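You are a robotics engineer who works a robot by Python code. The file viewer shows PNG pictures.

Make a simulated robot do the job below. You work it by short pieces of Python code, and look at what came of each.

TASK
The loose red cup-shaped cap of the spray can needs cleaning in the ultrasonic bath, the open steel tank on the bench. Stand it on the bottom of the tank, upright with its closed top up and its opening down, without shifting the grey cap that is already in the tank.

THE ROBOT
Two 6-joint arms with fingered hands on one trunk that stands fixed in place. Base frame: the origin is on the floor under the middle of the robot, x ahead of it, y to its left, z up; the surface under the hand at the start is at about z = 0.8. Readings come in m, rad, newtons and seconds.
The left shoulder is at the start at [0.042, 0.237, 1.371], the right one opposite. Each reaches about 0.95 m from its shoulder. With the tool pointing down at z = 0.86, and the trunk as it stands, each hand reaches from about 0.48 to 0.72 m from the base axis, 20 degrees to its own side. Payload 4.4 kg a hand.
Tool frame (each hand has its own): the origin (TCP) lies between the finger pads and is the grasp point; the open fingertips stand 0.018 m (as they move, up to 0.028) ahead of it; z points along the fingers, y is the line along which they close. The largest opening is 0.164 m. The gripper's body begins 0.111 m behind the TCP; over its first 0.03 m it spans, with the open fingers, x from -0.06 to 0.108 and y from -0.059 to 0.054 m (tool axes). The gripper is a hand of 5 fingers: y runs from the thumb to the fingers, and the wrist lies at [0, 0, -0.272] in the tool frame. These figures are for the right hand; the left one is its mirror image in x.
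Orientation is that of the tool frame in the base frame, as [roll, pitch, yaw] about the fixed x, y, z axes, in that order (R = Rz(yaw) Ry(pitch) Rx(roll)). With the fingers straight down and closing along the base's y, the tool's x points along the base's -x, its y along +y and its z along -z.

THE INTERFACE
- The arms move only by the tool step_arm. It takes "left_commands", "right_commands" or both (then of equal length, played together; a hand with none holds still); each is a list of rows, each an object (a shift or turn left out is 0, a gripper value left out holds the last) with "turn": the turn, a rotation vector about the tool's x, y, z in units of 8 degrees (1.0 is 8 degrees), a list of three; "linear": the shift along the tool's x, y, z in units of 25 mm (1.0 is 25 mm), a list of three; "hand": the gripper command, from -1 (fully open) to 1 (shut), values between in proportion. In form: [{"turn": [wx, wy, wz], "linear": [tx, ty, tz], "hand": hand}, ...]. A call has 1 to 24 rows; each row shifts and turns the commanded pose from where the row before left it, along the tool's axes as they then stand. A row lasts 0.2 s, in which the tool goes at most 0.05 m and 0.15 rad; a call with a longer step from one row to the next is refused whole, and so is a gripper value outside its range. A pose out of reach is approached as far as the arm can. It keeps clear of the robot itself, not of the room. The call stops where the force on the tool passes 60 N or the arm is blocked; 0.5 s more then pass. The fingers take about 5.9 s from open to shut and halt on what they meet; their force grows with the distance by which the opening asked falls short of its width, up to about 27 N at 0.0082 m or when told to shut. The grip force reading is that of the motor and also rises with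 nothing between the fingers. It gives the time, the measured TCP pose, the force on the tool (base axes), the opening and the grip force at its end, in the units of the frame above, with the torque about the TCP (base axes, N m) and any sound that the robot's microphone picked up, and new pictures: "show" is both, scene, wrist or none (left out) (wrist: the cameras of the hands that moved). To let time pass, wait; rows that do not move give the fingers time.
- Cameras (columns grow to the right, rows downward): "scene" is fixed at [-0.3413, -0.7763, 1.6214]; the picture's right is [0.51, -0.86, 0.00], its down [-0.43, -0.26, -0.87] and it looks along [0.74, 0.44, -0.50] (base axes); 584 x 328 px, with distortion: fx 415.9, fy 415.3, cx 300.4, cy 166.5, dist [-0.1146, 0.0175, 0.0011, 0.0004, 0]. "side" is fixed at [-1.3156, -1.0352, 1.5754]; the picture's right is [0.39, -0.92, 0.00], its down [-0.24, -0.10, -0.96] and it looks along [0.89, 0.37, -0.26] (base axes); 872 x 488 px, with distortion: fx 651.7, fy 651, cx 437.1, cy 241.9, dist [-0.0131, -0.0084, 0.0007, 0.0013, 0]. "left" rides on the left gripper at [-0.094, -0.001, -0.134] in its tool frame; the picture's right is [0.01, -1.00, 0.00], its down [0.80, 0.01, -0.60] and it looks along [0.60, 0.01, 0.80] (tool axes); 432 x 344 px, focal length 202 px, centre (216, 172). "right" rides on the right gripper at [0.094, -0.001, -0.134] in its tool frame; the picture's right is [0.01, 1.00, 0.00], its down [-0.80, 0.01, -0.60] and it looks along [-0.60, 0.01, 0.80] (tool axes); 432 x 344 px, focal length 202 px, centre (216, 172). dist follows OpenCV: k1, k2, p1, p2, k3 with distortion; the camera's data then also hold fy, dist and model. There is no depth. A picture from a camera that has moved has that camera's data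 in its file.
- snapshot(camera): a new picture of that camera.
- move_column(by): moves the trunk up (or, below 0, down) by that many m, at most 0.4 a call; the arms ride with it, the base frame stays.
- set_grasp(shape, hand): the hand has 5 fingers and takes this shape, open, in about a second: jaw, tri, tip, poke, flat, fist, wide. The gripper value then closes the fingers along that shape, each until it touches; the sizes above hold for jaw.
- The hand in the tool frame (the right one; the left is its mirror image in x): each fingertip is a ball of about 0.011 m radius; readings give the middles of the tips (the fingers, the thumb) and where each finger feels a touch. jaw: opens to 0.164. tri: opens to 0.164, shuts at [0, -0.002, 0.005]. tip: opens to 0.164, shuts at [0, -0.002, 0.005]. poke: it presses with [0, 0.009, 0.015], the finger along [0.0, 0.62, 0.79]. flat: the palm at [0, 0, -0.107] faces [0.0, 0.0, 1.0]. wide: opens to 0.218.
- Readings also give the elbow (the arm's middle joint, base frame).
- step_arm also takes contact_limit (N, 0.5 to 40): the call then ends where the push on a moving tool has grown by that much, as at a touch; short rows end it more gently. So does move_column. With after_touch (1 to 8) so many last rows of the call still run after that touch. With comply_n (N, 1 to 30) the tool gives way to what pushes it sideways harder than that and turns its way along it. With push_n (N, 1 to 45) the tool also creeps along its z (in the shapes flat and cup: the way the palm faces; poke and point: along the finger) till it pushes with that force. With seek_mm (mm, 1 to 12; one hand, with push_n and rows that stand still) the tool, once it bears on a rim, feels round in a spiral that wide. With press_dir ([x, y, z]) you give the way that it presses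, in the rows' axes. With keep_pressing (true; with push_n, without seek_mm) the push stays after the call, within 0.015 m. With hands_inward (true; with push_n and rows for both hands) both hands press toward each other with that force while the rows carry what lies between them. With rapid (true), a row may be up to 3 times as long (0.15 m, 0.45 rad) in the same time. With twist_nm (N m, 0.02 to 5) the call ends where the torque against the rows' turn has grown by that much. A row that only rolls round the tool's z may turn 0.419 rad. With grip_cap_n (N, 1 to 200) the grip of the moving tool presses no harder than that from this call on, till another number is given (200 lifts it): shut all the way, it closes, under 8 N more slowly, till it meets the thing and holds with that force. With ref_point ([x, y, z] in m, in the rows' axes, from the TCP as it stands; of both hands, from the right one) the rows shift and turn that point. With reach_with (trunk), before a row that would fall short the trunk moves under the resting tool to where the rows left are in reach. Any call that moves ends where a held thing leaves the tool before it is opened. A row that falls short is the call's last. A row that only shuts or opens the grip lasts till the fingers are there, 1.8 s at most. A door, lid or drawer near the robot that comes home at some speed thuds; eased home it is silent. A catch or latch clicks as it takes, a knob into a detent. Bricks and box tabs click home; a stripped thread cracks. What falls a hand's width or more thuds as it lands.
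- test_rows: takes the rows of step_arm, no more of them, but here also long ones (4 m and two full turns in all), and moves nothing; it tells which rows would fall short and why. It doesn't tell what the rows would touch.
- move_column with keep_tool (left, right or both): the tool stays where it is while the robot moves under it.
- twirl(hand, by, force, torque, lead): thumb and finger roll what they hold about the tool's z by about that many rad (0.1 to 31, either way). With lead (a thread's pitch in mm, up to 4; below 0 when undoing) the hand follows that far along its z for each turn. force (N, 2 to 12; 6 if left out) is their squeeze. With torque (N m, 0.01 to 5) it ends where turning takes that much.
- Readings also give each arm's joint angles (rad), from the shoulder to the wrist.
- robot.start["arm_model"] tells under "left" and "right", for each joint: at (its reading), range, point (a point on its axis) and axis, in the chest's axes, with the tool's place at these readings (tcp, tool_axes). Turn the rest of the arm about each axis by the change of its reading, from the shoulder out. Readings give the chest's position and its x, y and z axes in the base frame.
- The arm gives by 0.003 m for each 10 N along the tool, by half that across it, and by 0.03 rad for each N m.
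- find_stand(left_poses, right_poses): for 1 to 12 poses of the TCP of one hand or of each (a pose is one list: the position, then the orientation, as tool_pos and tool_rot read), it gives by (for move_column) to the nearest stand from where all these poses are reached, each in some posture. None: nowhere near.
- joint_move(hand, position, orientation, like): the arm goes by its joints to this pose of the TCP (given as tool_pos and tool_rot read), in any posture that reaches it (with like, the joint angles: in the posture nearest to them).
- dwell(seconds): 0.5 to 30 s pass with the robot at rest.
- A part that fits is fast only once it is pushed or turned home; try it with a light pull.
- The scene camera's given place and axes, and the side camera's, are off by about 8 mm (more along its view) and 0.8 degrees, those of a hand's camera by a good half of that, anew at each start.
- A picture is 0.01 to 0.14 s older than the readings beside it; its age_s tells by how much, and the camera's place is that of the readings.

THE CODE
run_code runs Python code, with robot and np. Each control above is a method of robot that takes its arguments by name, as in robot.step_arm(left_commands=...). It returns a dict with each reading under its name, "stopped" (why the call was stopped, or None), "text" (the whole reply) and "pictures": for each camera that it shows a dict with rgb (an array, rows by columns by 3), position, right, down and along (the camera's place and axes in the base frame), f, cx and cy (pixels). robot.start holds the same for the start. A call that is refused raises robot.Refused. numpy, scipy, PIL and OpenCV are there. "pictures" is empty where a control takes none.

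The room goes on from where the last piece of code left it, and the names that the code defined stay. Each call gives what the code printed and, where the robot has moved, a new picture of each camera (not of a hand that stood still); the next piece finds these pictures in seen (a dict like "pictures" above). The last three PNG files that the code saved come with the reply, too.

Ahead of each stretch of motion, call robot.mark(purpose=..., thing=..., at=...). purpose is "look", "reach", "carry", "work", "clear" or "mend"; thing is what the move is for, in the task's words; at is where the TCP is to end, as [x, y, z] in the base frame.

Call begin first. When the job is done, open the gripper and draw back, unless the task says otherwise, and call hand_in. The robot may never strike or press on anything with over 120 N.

Request:
begin()

```text
The code runs in /workdir/runs/start0.
t: 0.0
left_tool_pos: [0.6631, -0.0167, 1.1285]
left_tool_rot: [3.139, -0.001, -3.14]
left_wrist_force: [0.5, -0.6, 0.8]
left_torque: [0.01, -0.02, -0.03]
left_finger_gap: 0.1641
left_grasp_force: 0.0
left_shape: jaw
left_fingertips: [[-0.0426, 0.0927, 0.0054], [-0.0139, 0.093, 0.0057], [0.0141, 0.0929, 0.0058], [0.0429, 0.093, 0.0061], [-0.0001, -0.0966, 0.0034]]
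left_joint angles: [1.405, -0.072, 0.0, 0.674, 0.236, -1.962, 2.04]
left_elbow: [0.3725, 0.1238, 1.3062]
right_tool_pos: [0.3821, -0.4174, 1.119]
right_tool_rot: [3.14, 0.001, -3.141]
right_wrist_force: [-0.3, 0.0, 1.4]
right_torque: [-0.01, 0.01, 0.0]
right_finger_gap: 0.1639
right_grasp_force: 0.0
right_shape: jaw
right_fingertips: [[0.0434, 0.0925, 0.007], [0.014, 0.0936, 0.0067], [-0.0139, 0.0927, 0.0065], [-0.0429, 0.0939, 0.007], [0.0001, -0.0961, 0.004]]
right_joint angles: [-0.424, 2.538, 0.0, 2.07, -0.805, 0.763, 1.824]
right_elbow: [0.1322, -0.4523, 1.6141]
trunk travel left (down, up): [-0.605, 0.137]
chest position: [0.0096, -0.0036, 1.3529]
chest axes: [[0.9999, -0.0002, -0.0106], [0.0002, 1.0, 0.003], [0.0106, -0.003, 0.9999]]
at 0 s; pictures: scene, right, left, side
```

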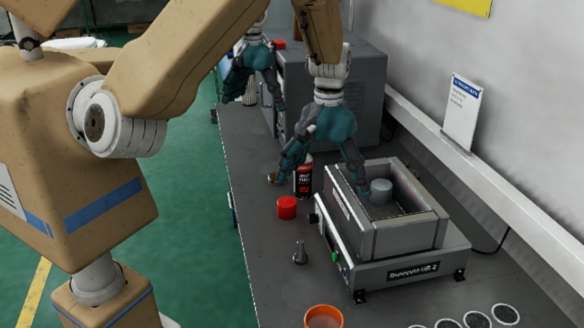

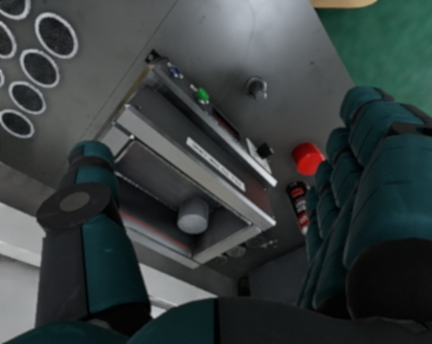

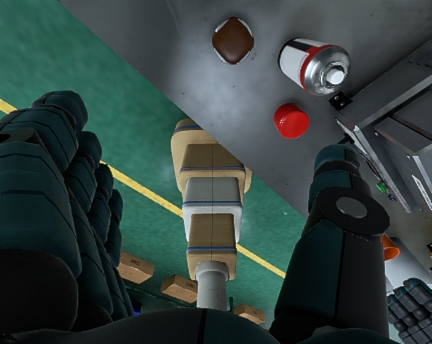

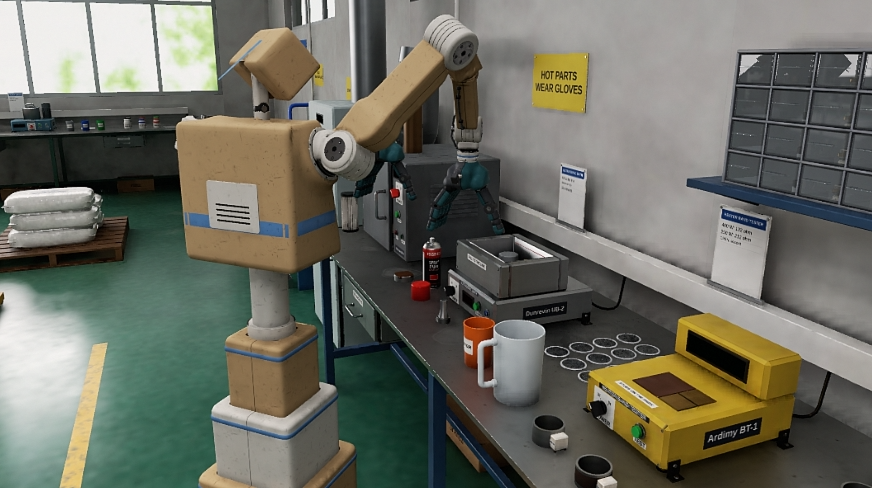

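```python
import cv2, json
from PIL import Image
S=robot.start
print(S.keys())
for k,p in S['pictures'].items():
    print(k,{a:(b if a!='rgb' else b.shape) for a,b in p.items()})
print(S['arm_model'])
def up(p,box,s,name):
    im=Image.fromarray(p['rgb'] if isinstance(p,dict) else p).crop(box); im=im.resize((im.width*s,im.height*s),Image.BICUBIC); im.save(name)
P=S['pictures']
up(P['scene'],(250,120,490,320),5,'a.png')
up(P['side'],(380,200,620,350),5,'b.png')
up(P['right'],(70,30,350,300),4,'c.png')
```

```text
dict_keys(['stopped', 'text', 't', 'left_tool_pos', 'left_tool_rot', 'left_wrist_force', 'left_torque', 'left_finger_gap', 'left_grasp_force', 'left_shape', 'left_fingertips', 'left_joint angles', 'left_elbow', 'right_tool_pos', 'right_tool_rot', 'right_wrist_force', 'right_torque', 'right_finger_gap', 'right_grasp_force', 'right_shape', 'right_fingertips', 'right_joint angles', 'right_elbow', 'trunk travel left (down, up)', 'chest position', 'chest axes', 'pictures', 'arm_model'])
scene {'position': array([-0.3413, -0.7763,  1.6214]), 'right': array([ 0.5115, -0.8593,  0.    ]), 'down': array([-0.4291, -0.2554, -0.8664]), 'along': array([ 0.7445,  0.4431, -0.4993]), 'f': 415.9, 'cx': 300.4, 'cy': 166.5, 'fy': 415.3, 'dist': array([-0.1146,  0.0175,  0.0011,  0.0004,  0.    ]), 'model': 'radial', 'age_s': 0.105, 'rgb': (328, 584, 3)}
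right {'position': array([ 0.2871, -0.4194,  1.2538]), 'right': array([-0.0131,  0.9999,  0.0016]), 'down': array([0.7988, 0.0095, 0.6015]), 'along': array([ 0.6015,  0.009 , -0.7989]), 'f': 202.3, 'cx': 216.0, 'cy': 172.0, 'age_s': 0.128, 'rgb': (344, 432, 3)}
left {'position': array([ 0.7563, -0.0185,  1.2626]), 'right': array([-0.0103, -0.9999, -0.0016]), 'down': array([-0.7993,  0.0072,  0.6009]), 'along': array([-0.6008,  0.0075, -0.7994]), 'f': 202.3, 'cx': 216.0, 'cy': 172.0, 'age_s': 0.119, 'rgb': (344, 432, 3)}
side {'position': array([-1.3156, -1.0352,  1.5754]), 'right': array([ 0.3854, -0.9228,  0.    ]), 'down': array([-0.2443, -0.102 , -0.9643]), 'along': array([ 0.8898,  0.3716, -0.2648]), 'f': 651.7, 'cx': 437.1, 'cy': 241.9, 'fy': 651.0, 'dist': array([-0.0131, -0.0084,  0.0007,  0.0013,  0.    ]), 'model': 'radial', 'age_s': 0.11, 'rgb': (488, 872, 3)}
{'left': {'at': [1.40464, -0.07121, 0.0, 0.6744, 0.23632, -1.96192, 2.04099], 'range': [[-1.15192, 2.96706], [-0.40143, 2.56563], [0.0, 0.0], [0.03491, 2.51327], [-2.86234, 2.86234], [-2.00713, 2.00713], [-3.00197, 3.00197]], 'point': [[0.0111, 0.1745, 0.0006], [0.032, 0.2413, 0.0175], [0.1297, 0.2093, -0.0088], [0.3625, 0.1257, -0.0409], [0.4619, 0.0833, -0.027], [0.6435, -0.009, 0.0609], [0.6444, -0.0093, 0.0059]], 'axis': [[0.0019, -0.9562, -0.2926], [0.1591, -0.2886, 0.9441], [0.0, 0.0, 0.0], [-0.3564, -0.9086, -0.2177], [-0.8185, 0.416, -0.3962], [-0.452, -0.892, -0.0028], [-0.0158, 0.0048, 0.9999]], 'slides': [False, False, False, False, False, False, False], 'tcp': [0.6478, -0.0103, -0.211], 'tool_axes': [[-0.9999, -0.0012, -0.0158], [-0.0011, 1.0, -0.0049], [0.0158, -0.0048, -0.9999]]}, 'right': {'at': [-0.42446, 2.53841, 0.0, 2.07066, -0.80495, 0.76219, 1.82457], 'range': [[-1.15192, 2.96706], [-0.40143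, 2.56563], [0.0, 0.0], [0.03491, 2.51327], [-2.86234, 2.86234], [-2.00713, 2.00713], [-3.00197, 3.00197]], 'point': [[0.0111, -0.1663, 0.0016], [0.0024, -0.2377, 0.0036], [0.0289, -0.2994, 0.0857], [0.1189, -0.447, 0.2655], [0.2104, -0.4467, 0.2065], [0.3619, -0.4088, 0.0487], [0.3629, -0.4091, -0.0063]], 'axis': [[-0.002, -0.9544, 0.2984], [-0.9138, 0.1229, 0.3871], [0.0, 0.0, 0.0], [0.3202, 0.8045, 0.5003], [0.6822, 0.1707, -0.711], [-0.2519, 0.9677, -0.0093], [0.0195, -0.0046, -0.9998]], 'slides': [False, False, False, False, False, False, False], 'tcp': [0.3671, -0.4101, -0.2233], 'tool_axes': [[-0.9998, -0.0009, -0.0195], [-0.0008, 1.0, -0.0046], [0.0195, -0.0046, -0.9998]]}}
at 0 s; pictures: a.png, b.png, c.png
```

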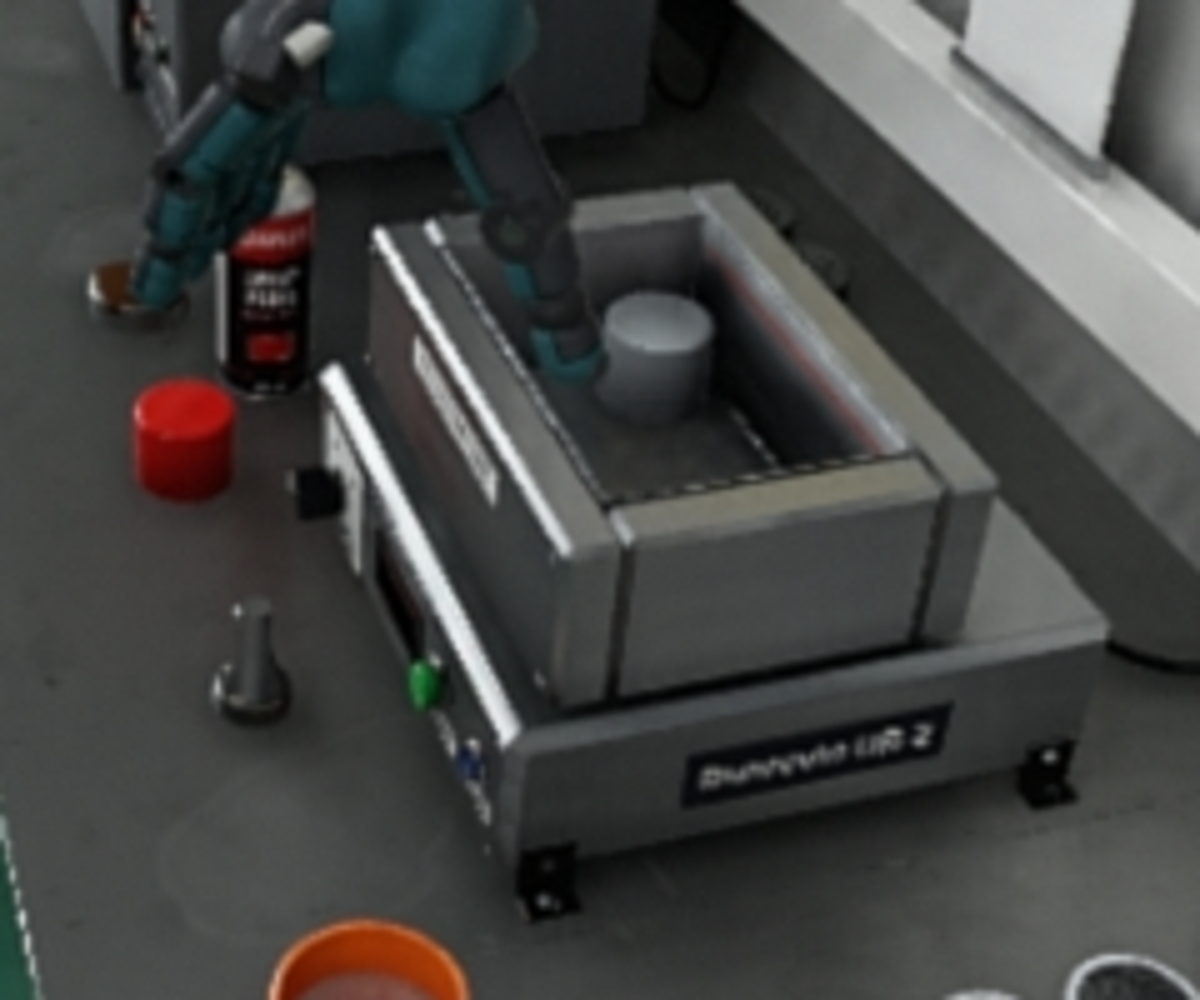

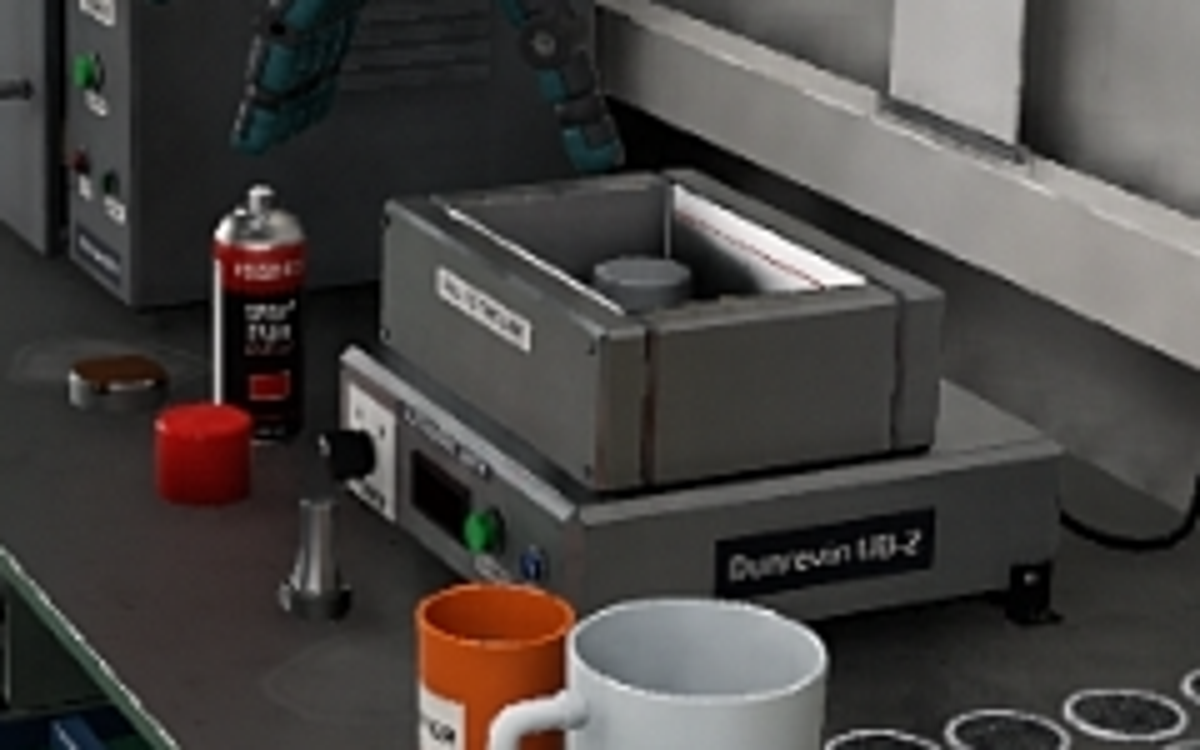

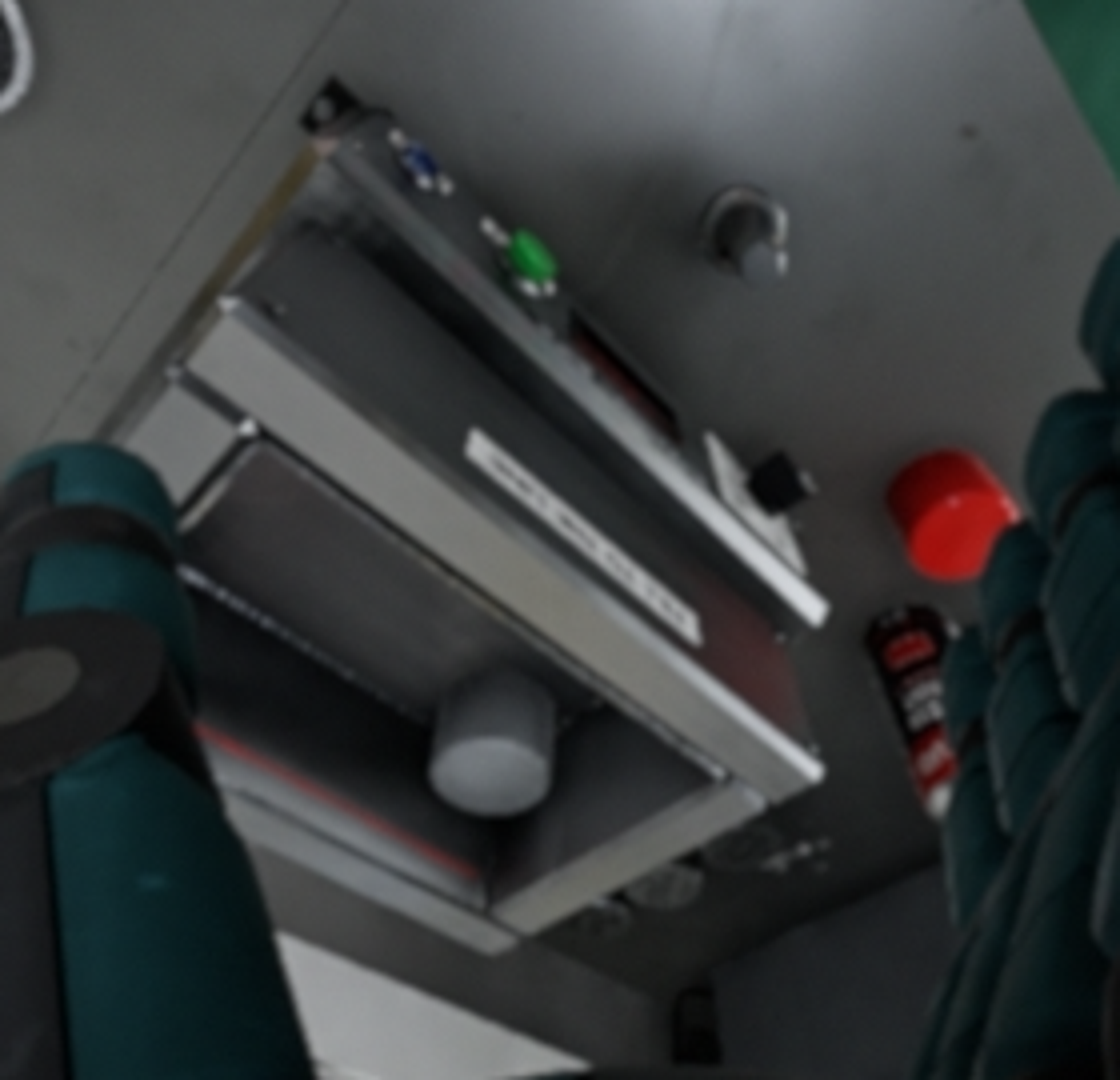

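```python
def snapavg(cam,n=6):
    ps=[robot.snapshot(camera=cam)['pictures'][cam] for i in range(n)]
    p=dict(ps[-1]); p['rgb']=np.clip(np.mean([q['rgb'].astype(float) for q in ps],0)+.5,0,255).astype(np.uint8); return p
A={c:snapavg(c) for c in ['scene','side','left','right']}
def upg(p,box,s,name,gam=0.7,grid=10):
    rgb=p['rgb'] if isinstance(p,dict) else p
    rgb=(255*(rgb/255.)**gam).astype(np.uint8)
    im=Image.fromarray(rgb).crop(box); im=np.array(im.resize((im.width*s,im.height*s),Image.BICUBIC))
    if grid:
        for u in range((box[0]//grid+1)*grid,box[2],grid):
            x=int((u-box[0]+.5)*s); cv2.line(im,(x,0),(x,8),(255,255,0),1); 
            if u%(2*grid)==0: cv2.putText(im,str(u),(x-12,20),0,.4,(255,255,0),1)
        for v in range((box[1]//grid+1)*grid,box[3],grid):
            y=int((v-box[1]+.5)*s); cv2.line(im,(0,y),(8,y),(255,255,0),1); 
            if v%(2*grid)==0: cv2.putText(im,str(v),(10,y+4),0,.4,(255,255,0),1)
    Image.fromarray(im).save(name)
upg(A['left'],(200,0,432,240),5,'a.png')
upg(A['scene'],(260,140,480,310),6,'b.png')
upg(A['right'],(90,40,340,290),5,'c.png')
```

```text
at 0 s; pictures: a.png, b.png, c.png
```

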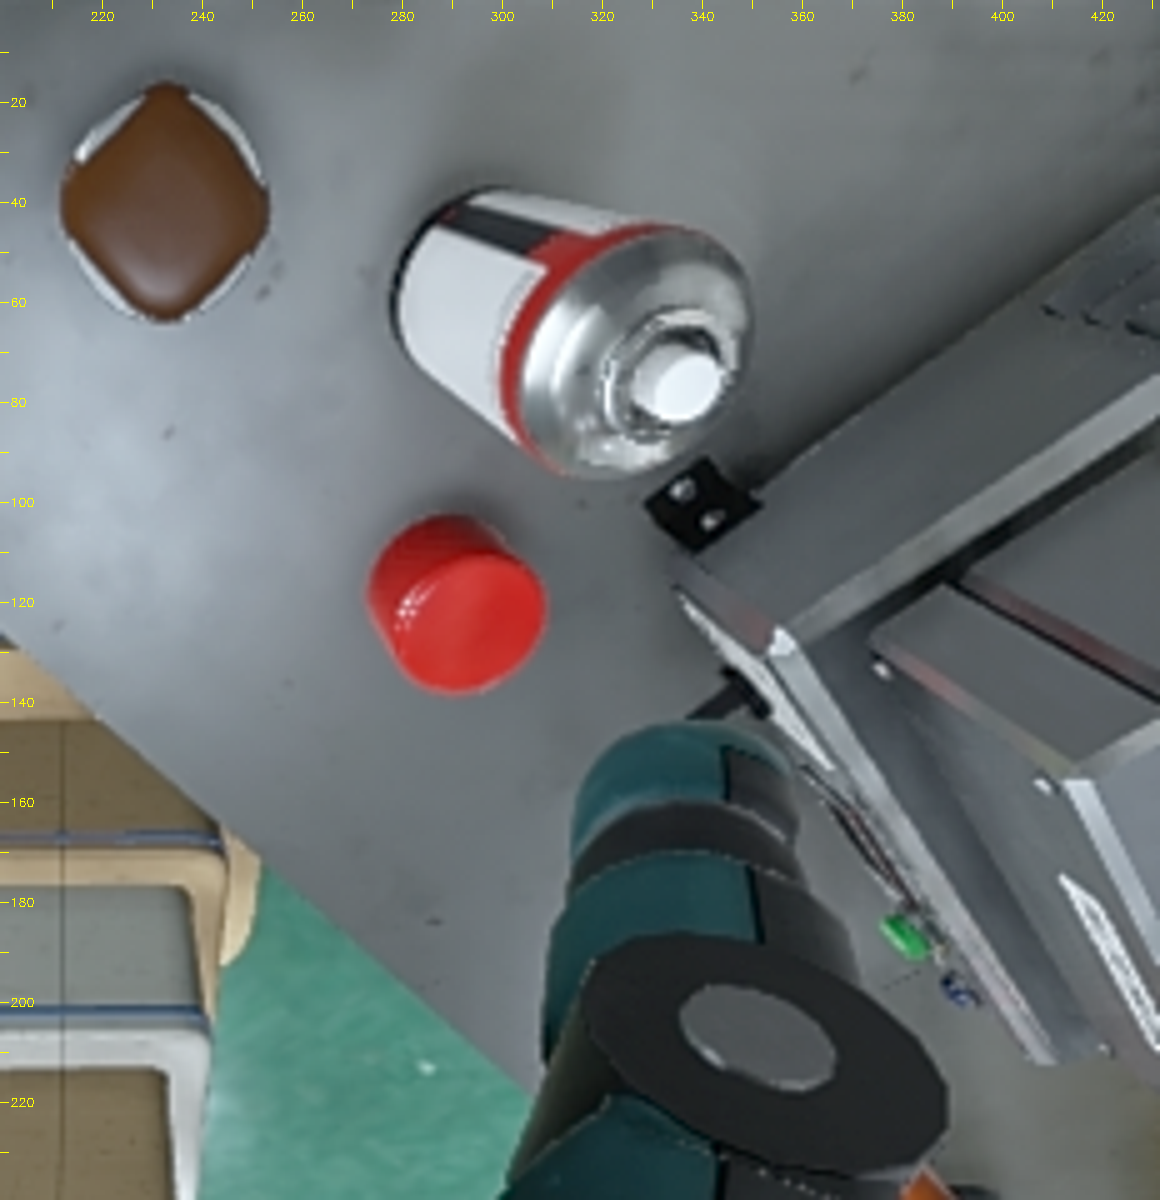

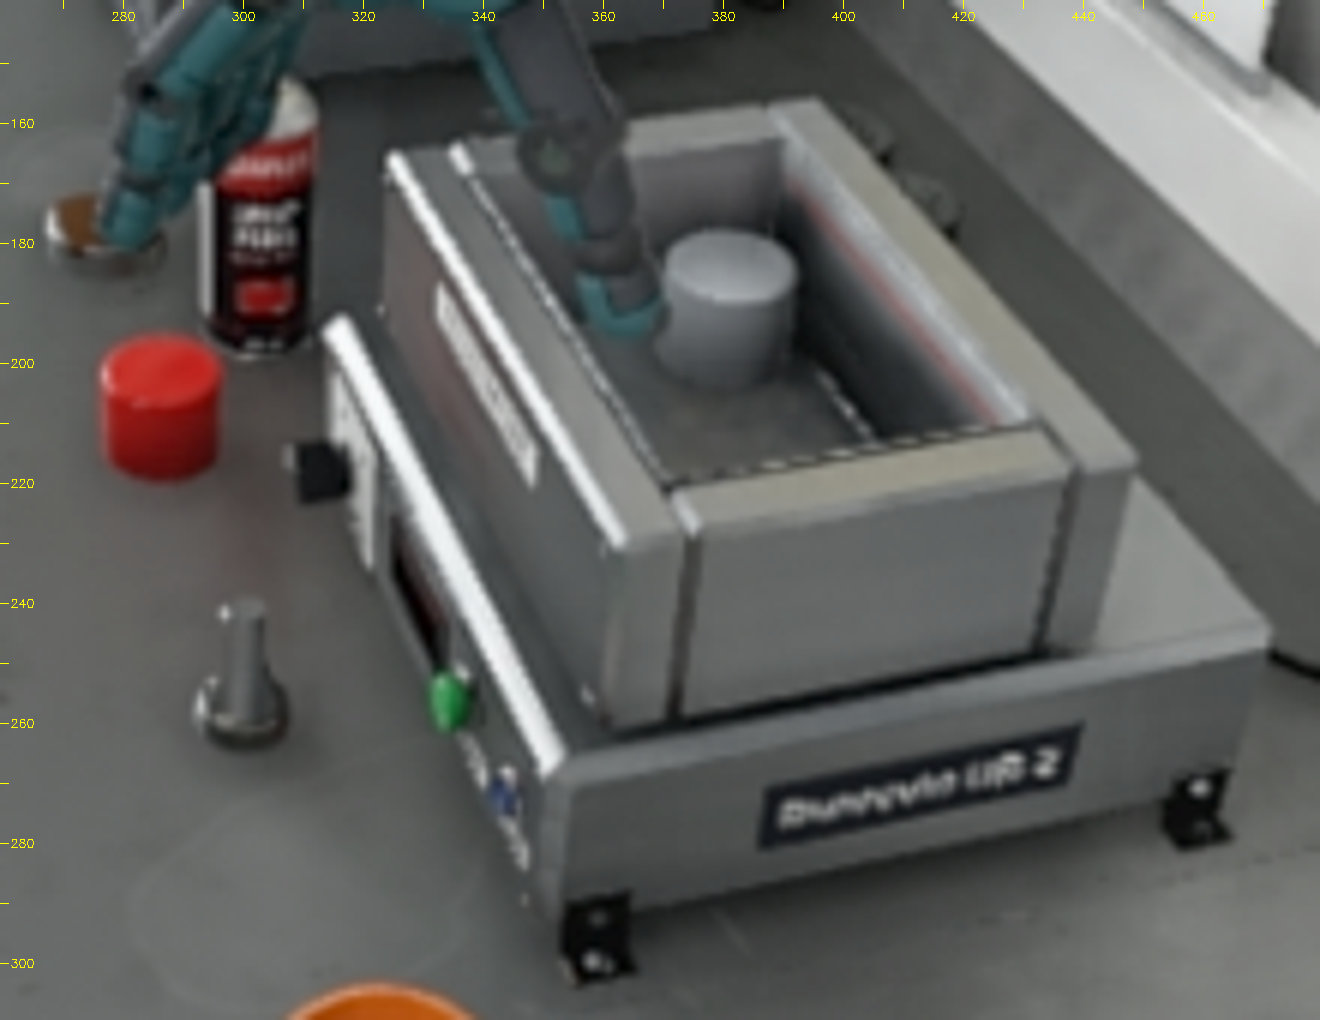

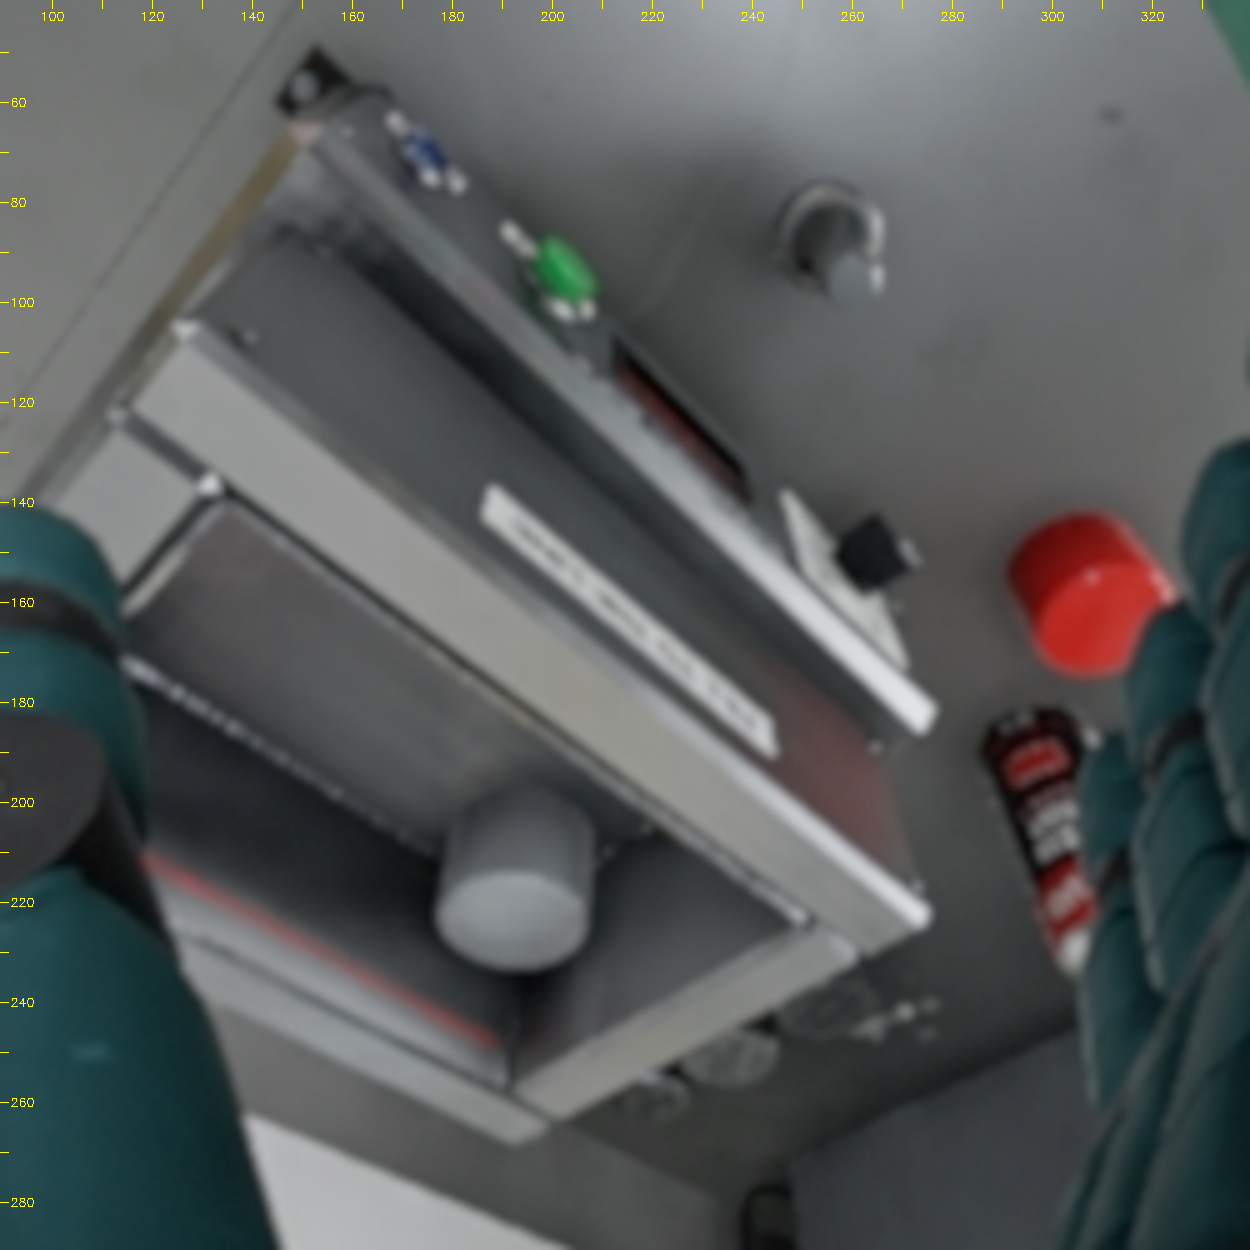

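```python
upg(A['side'],(400,220,600,335),7,'a.png')
upg(A['side'],(340,110,520,245),7,'b.png')
upg(A['scene'],(210,20,390,210),6,'c.png')
```

```text
at 0 s; pictures: a.png, b.png, c.png
```

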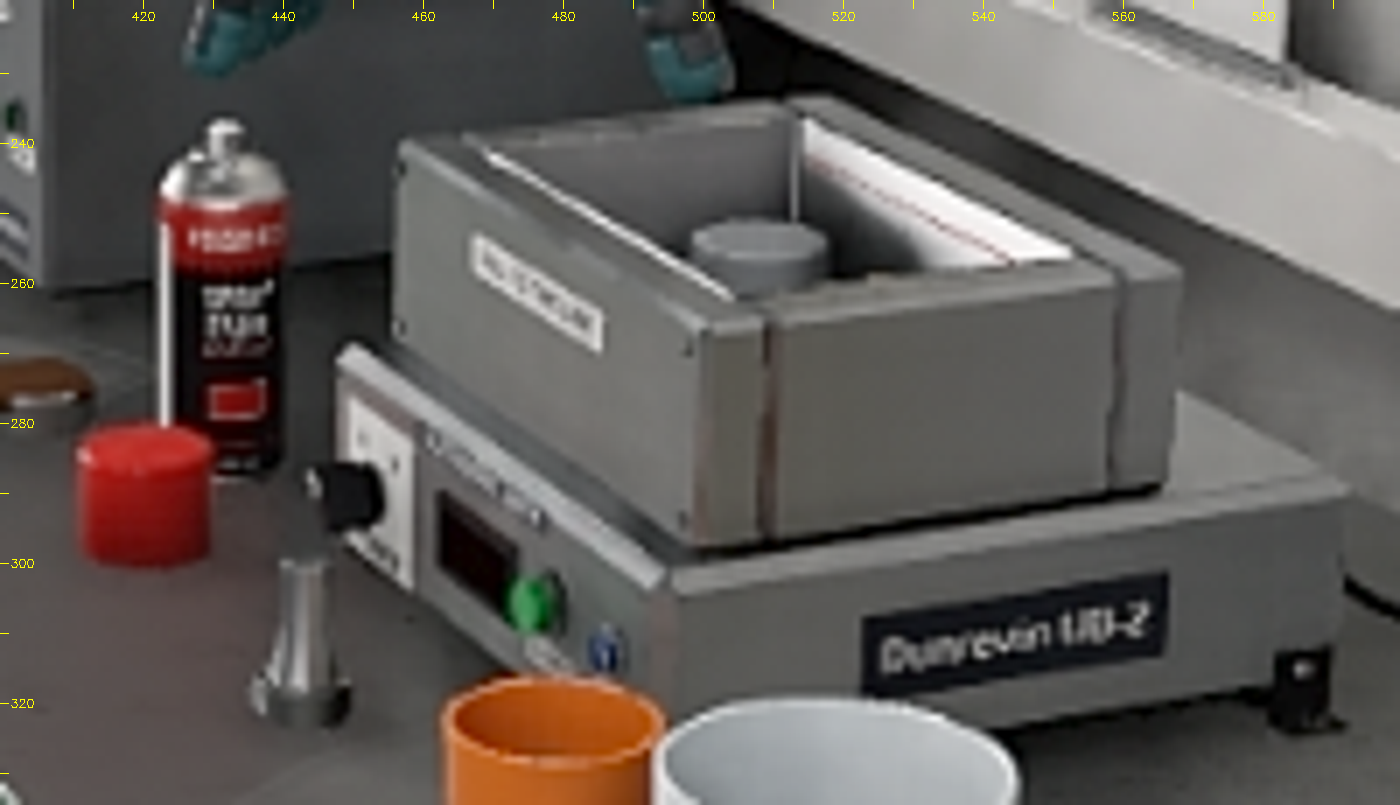

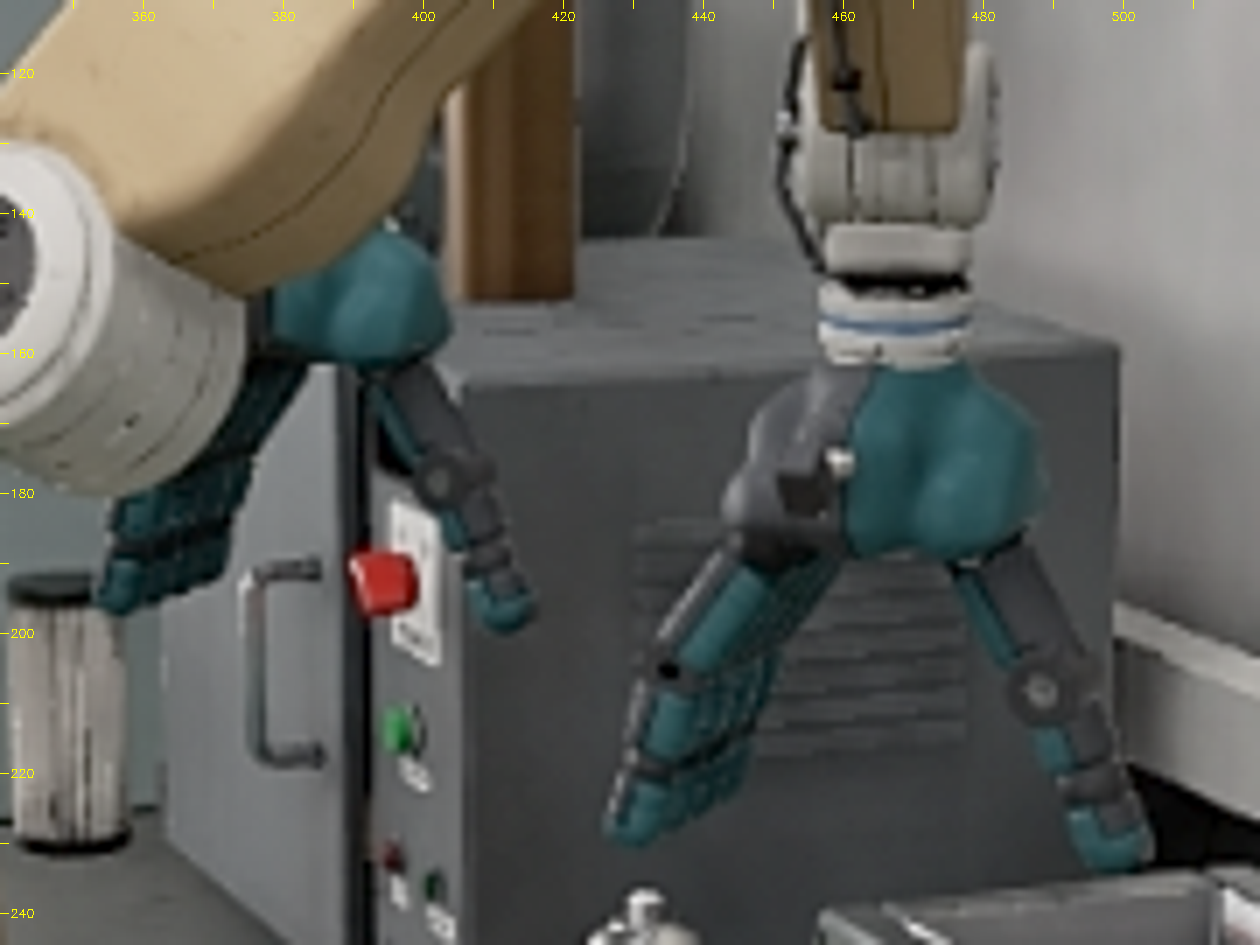

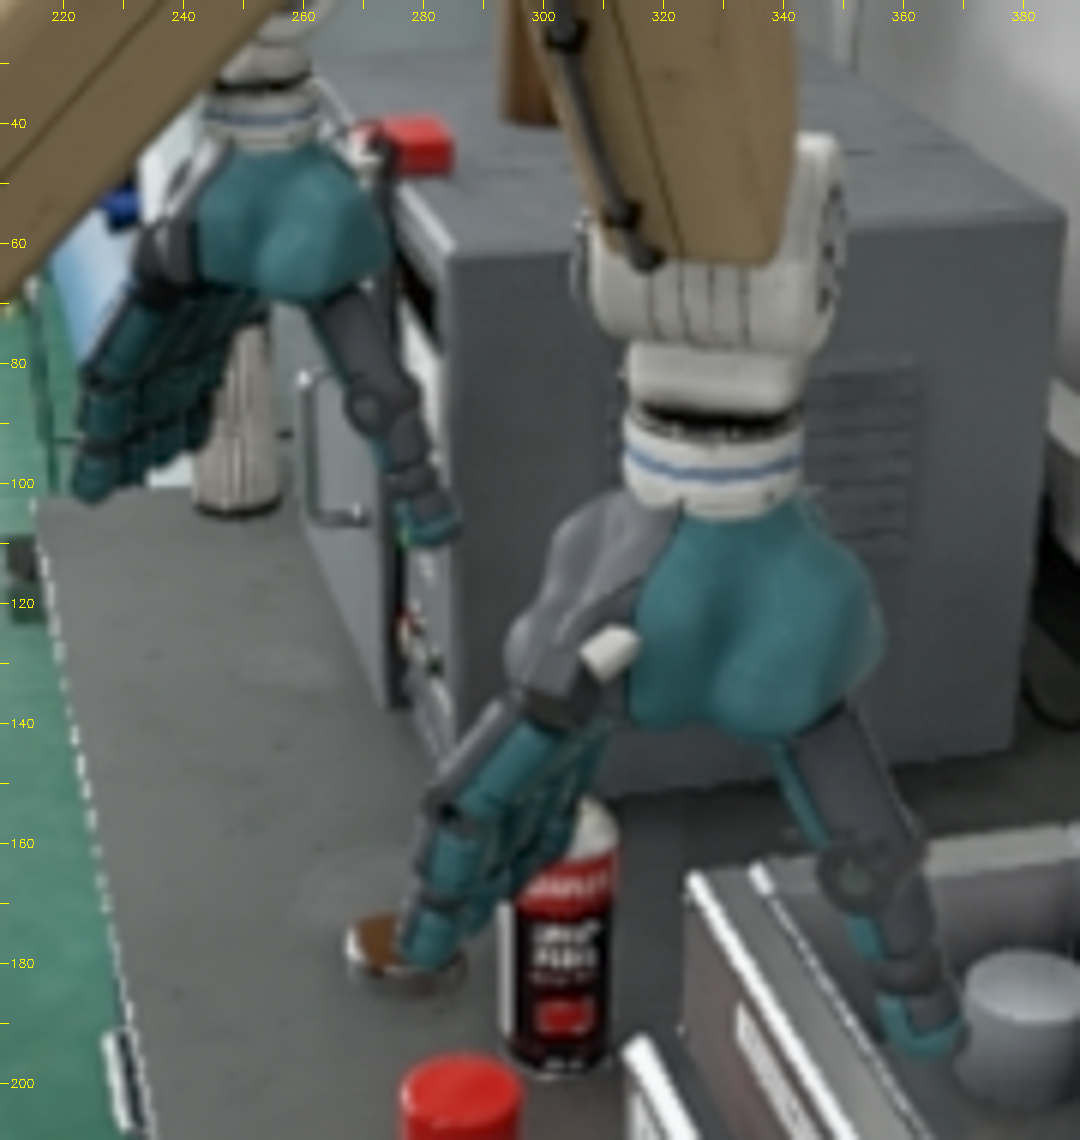

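```python
from scipy.spatial.transform import Rotation as Rot
from scipy.optimize import least_squares
np.set_printoptions(precision=4,suppress=True,linewidth=150)
def proj(p,X,d=None):
    X=np.atleast_2d(X); R=np.array([p['right'],p['down'],p['along']]); c=np.array(p['position'])
    Y=(X-c)@R.T
    if d is not None: Y=Rot.from_rotvec(d[3:]).apply(Y-d[:3])
    x=Y[:,0]/Y[:,2]; y=Y[:,1]/Y[:,2]
    if 'dist' in p:
        k1,k2,p1,p2,k3=p['dist']; r=x*x+y*y; s=1+k1*r+k2*r*r+k3*r**3
        x,y=x*s+2*p1*x*y+p2*(r+2*x*x), y*s+p1*(r+2*y*y)+2*p2*x*y
    return np.c_[p['f']*x+p['cx']-.5,p.get('fy',p['f'])*y+p['cy']-.5]
def cv(box,s,d): return {k:np.array([box[0]+v[0]/s-.5,box[1]+v[1]/s-.5]) for k,v in d.items()}
obs={'scene':cv((260,140),6,dict(red=(162,370),grey=(730,266),green=(449,703),blue=(502,795),FL=(392,157),FR=(620,545),BR=(1137,460),BL=(818,98),FLi=(470,175),FRi=(675,492),BRi=(1035,422),BLi=(783,137),lTL=(438,283),lTR=(537,453),lBR=(535,488),lBL=(436,317),bolt=(243,608),bFL=(335,324),bFR=(555,765))),
'side':cv((400,220),7,dict(red=(146,447),grey=(761,240),green=(530,605),blue=(603,652),FL=(404,145),FR=(703,328),BR=(1182,268),BL=(828,95),lTL=(472,235),lTR=(603,315),lBR=(603,355),lBL=(472,272),bolt=(305,557),noz=(226,124),bFL=(347,352),bFR=(663,580))),
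'right':cv((90,40),5,dict(red=(1102,620),grey=(512,920),green=(566,268),blue=(427,152),FL=(922,915),FR=(183,328),BL=(515,1143),FLi=(803,918),FRi=(210,485),BLi=(512,1087),lTL=(776,758),lTR=(482,517),lBR=(492,484),lBL=(773,722),bolt=(853,280),bFL=(926,720),bFR=(308,132))),
'left':cv((200,0),5,dict(red=(470,622),green=(903,937),blue=(958,990),FL=(1075,785),bFL=(780,642),noz=(682,385),lBL=(1062,875)))}
def Rm(rpy): return Rot.from_euler('xyz',rpy).as_matrix()
def tips(r,h): return np.array(r[h+'_tool_pos'])+np.array(r[h+'_fingertips'])@Rm(r[h+'_tool_rot']).T
tr,tl=tips(S,'right'),tips(S,'left')
known=dict(rt=tr[4],r0=tr[0],lt=tl[4],l3=tl[3])
kobs={'side':cv((340,110),7,dict(rt=(1108,842),r0=(634,820),lt=(500,608),l3=(120,594))),'scene':cv((210,20),6,dict(rt=(920,1025),r0=(428,944),lt=(428,523),l3=(95,482)))}
for c in kobs:
    for k in kobs[c]: print(c,k,proj(A[c],known[k])[0]-kobs[c][k])
names=sorted({k for c in obs for k in obs[c] if sum(k in obs[e] for e in obs)>1}); cams=list(obs)
def res(x):
    D=x[:24].reshape(4,6); X=x[24:].reshape(-1,3); r=[]
    for i,c in enumerate(cams):
        s=1 if c in('scene','side') else .55
        r+=list(D[i,:3]/(.006*s))+list(D[i,3:]/(np.radians(.55)*s))
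        for k,u in obs[c].items():
            if k in names: r+=list((proj(A[c],X[names.index(k)],D[i])[0]-u)/.6)
        for k,u in kobs.get(c,{}).items(): r+=list((proj(A[c],known[k],D[i])[0]-u)/1.0)
    return np.array(r)
x0=np.r_[np.zeros(24),np.tile([.55,-.35,.9],len(names))]
o=least_squares(res,x0,loss='soft_l1'); D=dict(zip(cams,o.x[:24].reshape(4,6))); X=dict(zip(names,o.x[24:].reshape(-1,3)))
print(np.sqrt(np.mean(o.fun**2)))
for c in D: print(c,D[c][:3],np.degrees(D[c][3:]))
for k in X: print(k,X[k])
```

```text
side rt [0.5046 3.1196]
side r0 [0.2518 4.3106]
side lt [-0.1328  3.1672]
side l3 [-0.7812  3.8707]
scene rt [2.9071 3.6613]
scene r0 [1.7181 3.9518]
scene lt [1.1061 4.6676]
scene l3 [0.4492 5.2934]
0.43809330429810506
scene [ 0.0038 -0.0022 -0.0024] [ 0.7054 -0.0113  0.3118]
side [ 0.0019  0.001  -0.003 ] [0.265  0.0653 0.3046]
right [-0.002   0.0013  0.0087] [ 0.2717 -0.0123 -0.1509]
left [0.002  0.0001 0.0023] [-0.0026 -0.0093 -0.1888]
BL [ 0.754  -0.4684  1.0106]
BLi [ 0.7075 -0.4672  1.0101]
BR [ 0.5307 -0.6856  1.0123]
FL [ 0.5901 -0.3108  1.01  ]
FLi [ 0.5833 -0.3559  1.0172]
FR [ 0.3761 -0.5244  1.0107]
FRi [ 0.4183 -0.529   1.0091]
bFL [ 0.587  -0.2844  0.9045]
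bFR [ 0.3522 -0.5163  0.9092]
blue [ 0.3652 -0.4885  0.8678]
bolt [ 0.4045 -0.3384  0.874 ]
green [ 0.4035 -0.4424  0.867 ]
grey [ 0.649  -0.4673  0.9665]
lBL [ 0.5283 -0.3684  0.9744]
lBR [ 0.437  -0.461   0.9715]
lTL [ 0.5329 -0.3667  0.9882]
lTR [ 0.4376 -0.4614  0.99  ]
noz [ 0.6939 -0.1756  0.978 ]
red [ 0.5717 -0.1881  0.8482]
at 0 s; pictures: none, as the robot has not moved
```

```python
from scipy.spatial import ConvexHull
def circ(c,r,z,n=90):
    t=np.linspace(0,2*np.pi,n); return np.c_[c[0]+r*np.cos(t),c[1]+r*np.sin(t),np.full(n,z)]
def redcontour(p,ctr,w=24,s=8):
    b=(int(ctr[0]-w),int(ctr[1]-w),int(ctr[0]+w),int(ctr[1]+w))
    im=np.array(Image.fromarray(p['rgb']).crop(b).resize((2*w*s,2*w*s),Image.BICUBIC)).astype(float)
    m=(im[...,0]-im[...,1:].max(-1))/(im[...,0]+20)
    mask=(m>0.45).astype(np.uint8); n,l=cv2.connectedComponents(mask); mask=(l==l[w*s,w*s]).astype(np.uint8)
    c=max(cv2.findContours(mask,cv2.RETR_EXTERNAL,cv2.CHAIN_APPROX_NONE)[0],key=len)[:,0]
    return (c+.5)/s-.5+b[:2]
con={c:redcontour(A[c],obs[c]['red'])[::8] for c in cams}
def sil_res(p,d,pts,x,y,r,z0,z1):
    U=proj(p,np.r_[circ((x,y),r,z0),circ((x,y),r,z1)],d); h=ConvexHull(U).equations
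    return (pts@h[:,:2].T+h[:,2]).max(1)
o=least_squares(lambda q:np.concatenate([sil_res(A[c],D[c],con[c],*q) for c in cams]),[.572,-.188,.03,.8,.85],loss='cauchy',f_scale=.5,x_scale=.01)
print('red',o.x); RED=o.x
def ray(p,u,d=None):
    R=np.array([p['right'],p['down'],p['along']]); c=np.array(p['position'],float)
    K=np.array([[p['f'],0,p['cx']-.5],[0,p.get('fy',p['f']),p['cy']-.5],[0,0,1]])
    xy=cv2.undistortPoints(np.array([[u]],float),K,np.array(p.get('dist',np.zeros(5)),float))[0,0]; v=np.r_[xy,1]
    if d is not None: v=Rot.from_rotvec(d[3:]).inv().apply(v); c=c+d[:3]@R
    return c,v@R
def onz(p,u,z,d=None):
    c,v=ray(p,u,d); return c+v*(z-c[2])/v[2]
for c in ['scene','right']:
    for k in ['FL','FR','BR','BL','FLi','FRi','BRi','BLi']:
        if k in obs[c]: print(c,k,onz(A[c],obs[c][k],1.0105,D[c]))
def rect(c,yaw,a,b,z):
    u=np.array([np.cos(yaw),np.sin(yaw)]); v=np.array([-u[1],u[0]])
    return np.array([[*(np.array(c)+i*a/2*u+j*b/2*v),z] for i,j in[(1,1),(1,-1),(-1,-1),(-1,1),(1,1)]])
def overlay(p,d,box,s,name,lines,gam=.7):
    upg(p,box,s,name,gam); im=np.array(Image.open(name))
    for L in lines:
        U=(proj(p,L,d)+.5-box[:2])*s
        cv2.polylines(im,[np.round(U*16).astype(np.int32)],False,(0,255,255),1,cv2.LINE_AA,4)
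    Image.fromarray(im).save(name)
TC=(.563,-.498); TY=np.radians(44.8)
lines=[rect(TC,TY,.245,.165,1.011),rect(TC,TY,.245,.165,.912),rect(TC,TY,.305,.225,1.011),circ(RED[:2],RED[2],RED[3]),circ(RED[:2],RED[2],RED[4]),circ(X['grey'],.033,.9665),circ(X['grey'],.033,.912)]
overlay(A['scene'],D['scene'],(260,140,480,310),6,'a.png',lines)
overlay(A['right'],D['right'],(90,40,340,290),5,'b.png',lines)
overlay(A['left'],D['left'],(250,80,350,160),10,'c.png',lines)
```

```text
red [ 0.5706 -0.1874  0.0311  0.7998  0.8517]
scene FL [ 0.5893 -0.3114  1.0105]
scene FR [ 0.3756 -0.5242  1.0105]
scene BR [ 0.5334 -0.6853  1.0105]
scene BL [ 0.7545 -0.4688  1.0105]
scene FLi [ 0.5938 -0.3512  1.0105]
scene FRi [ 0.4171 -0.5298  1.0105]
scene BRi [ 0.5376 -0.6415  1.0105]
scene BLi [ 0.7073 -0.4673  1.0105]
right FL [ 0.5897 -0.3108  1.0105]
right FR [ 0.3765 -0.5248  1.0105]
right BL [ 0.7545 -0.4686  1.0105]
right FLi [ 0.5917 -0.354   1.0105]
right FRi [ 0.4175 -0.5283  1.0105]
right BLi [ 0.7066 -0.4672  1.0105]
at 0 s; pictures: a.png, b.png, c.png
```

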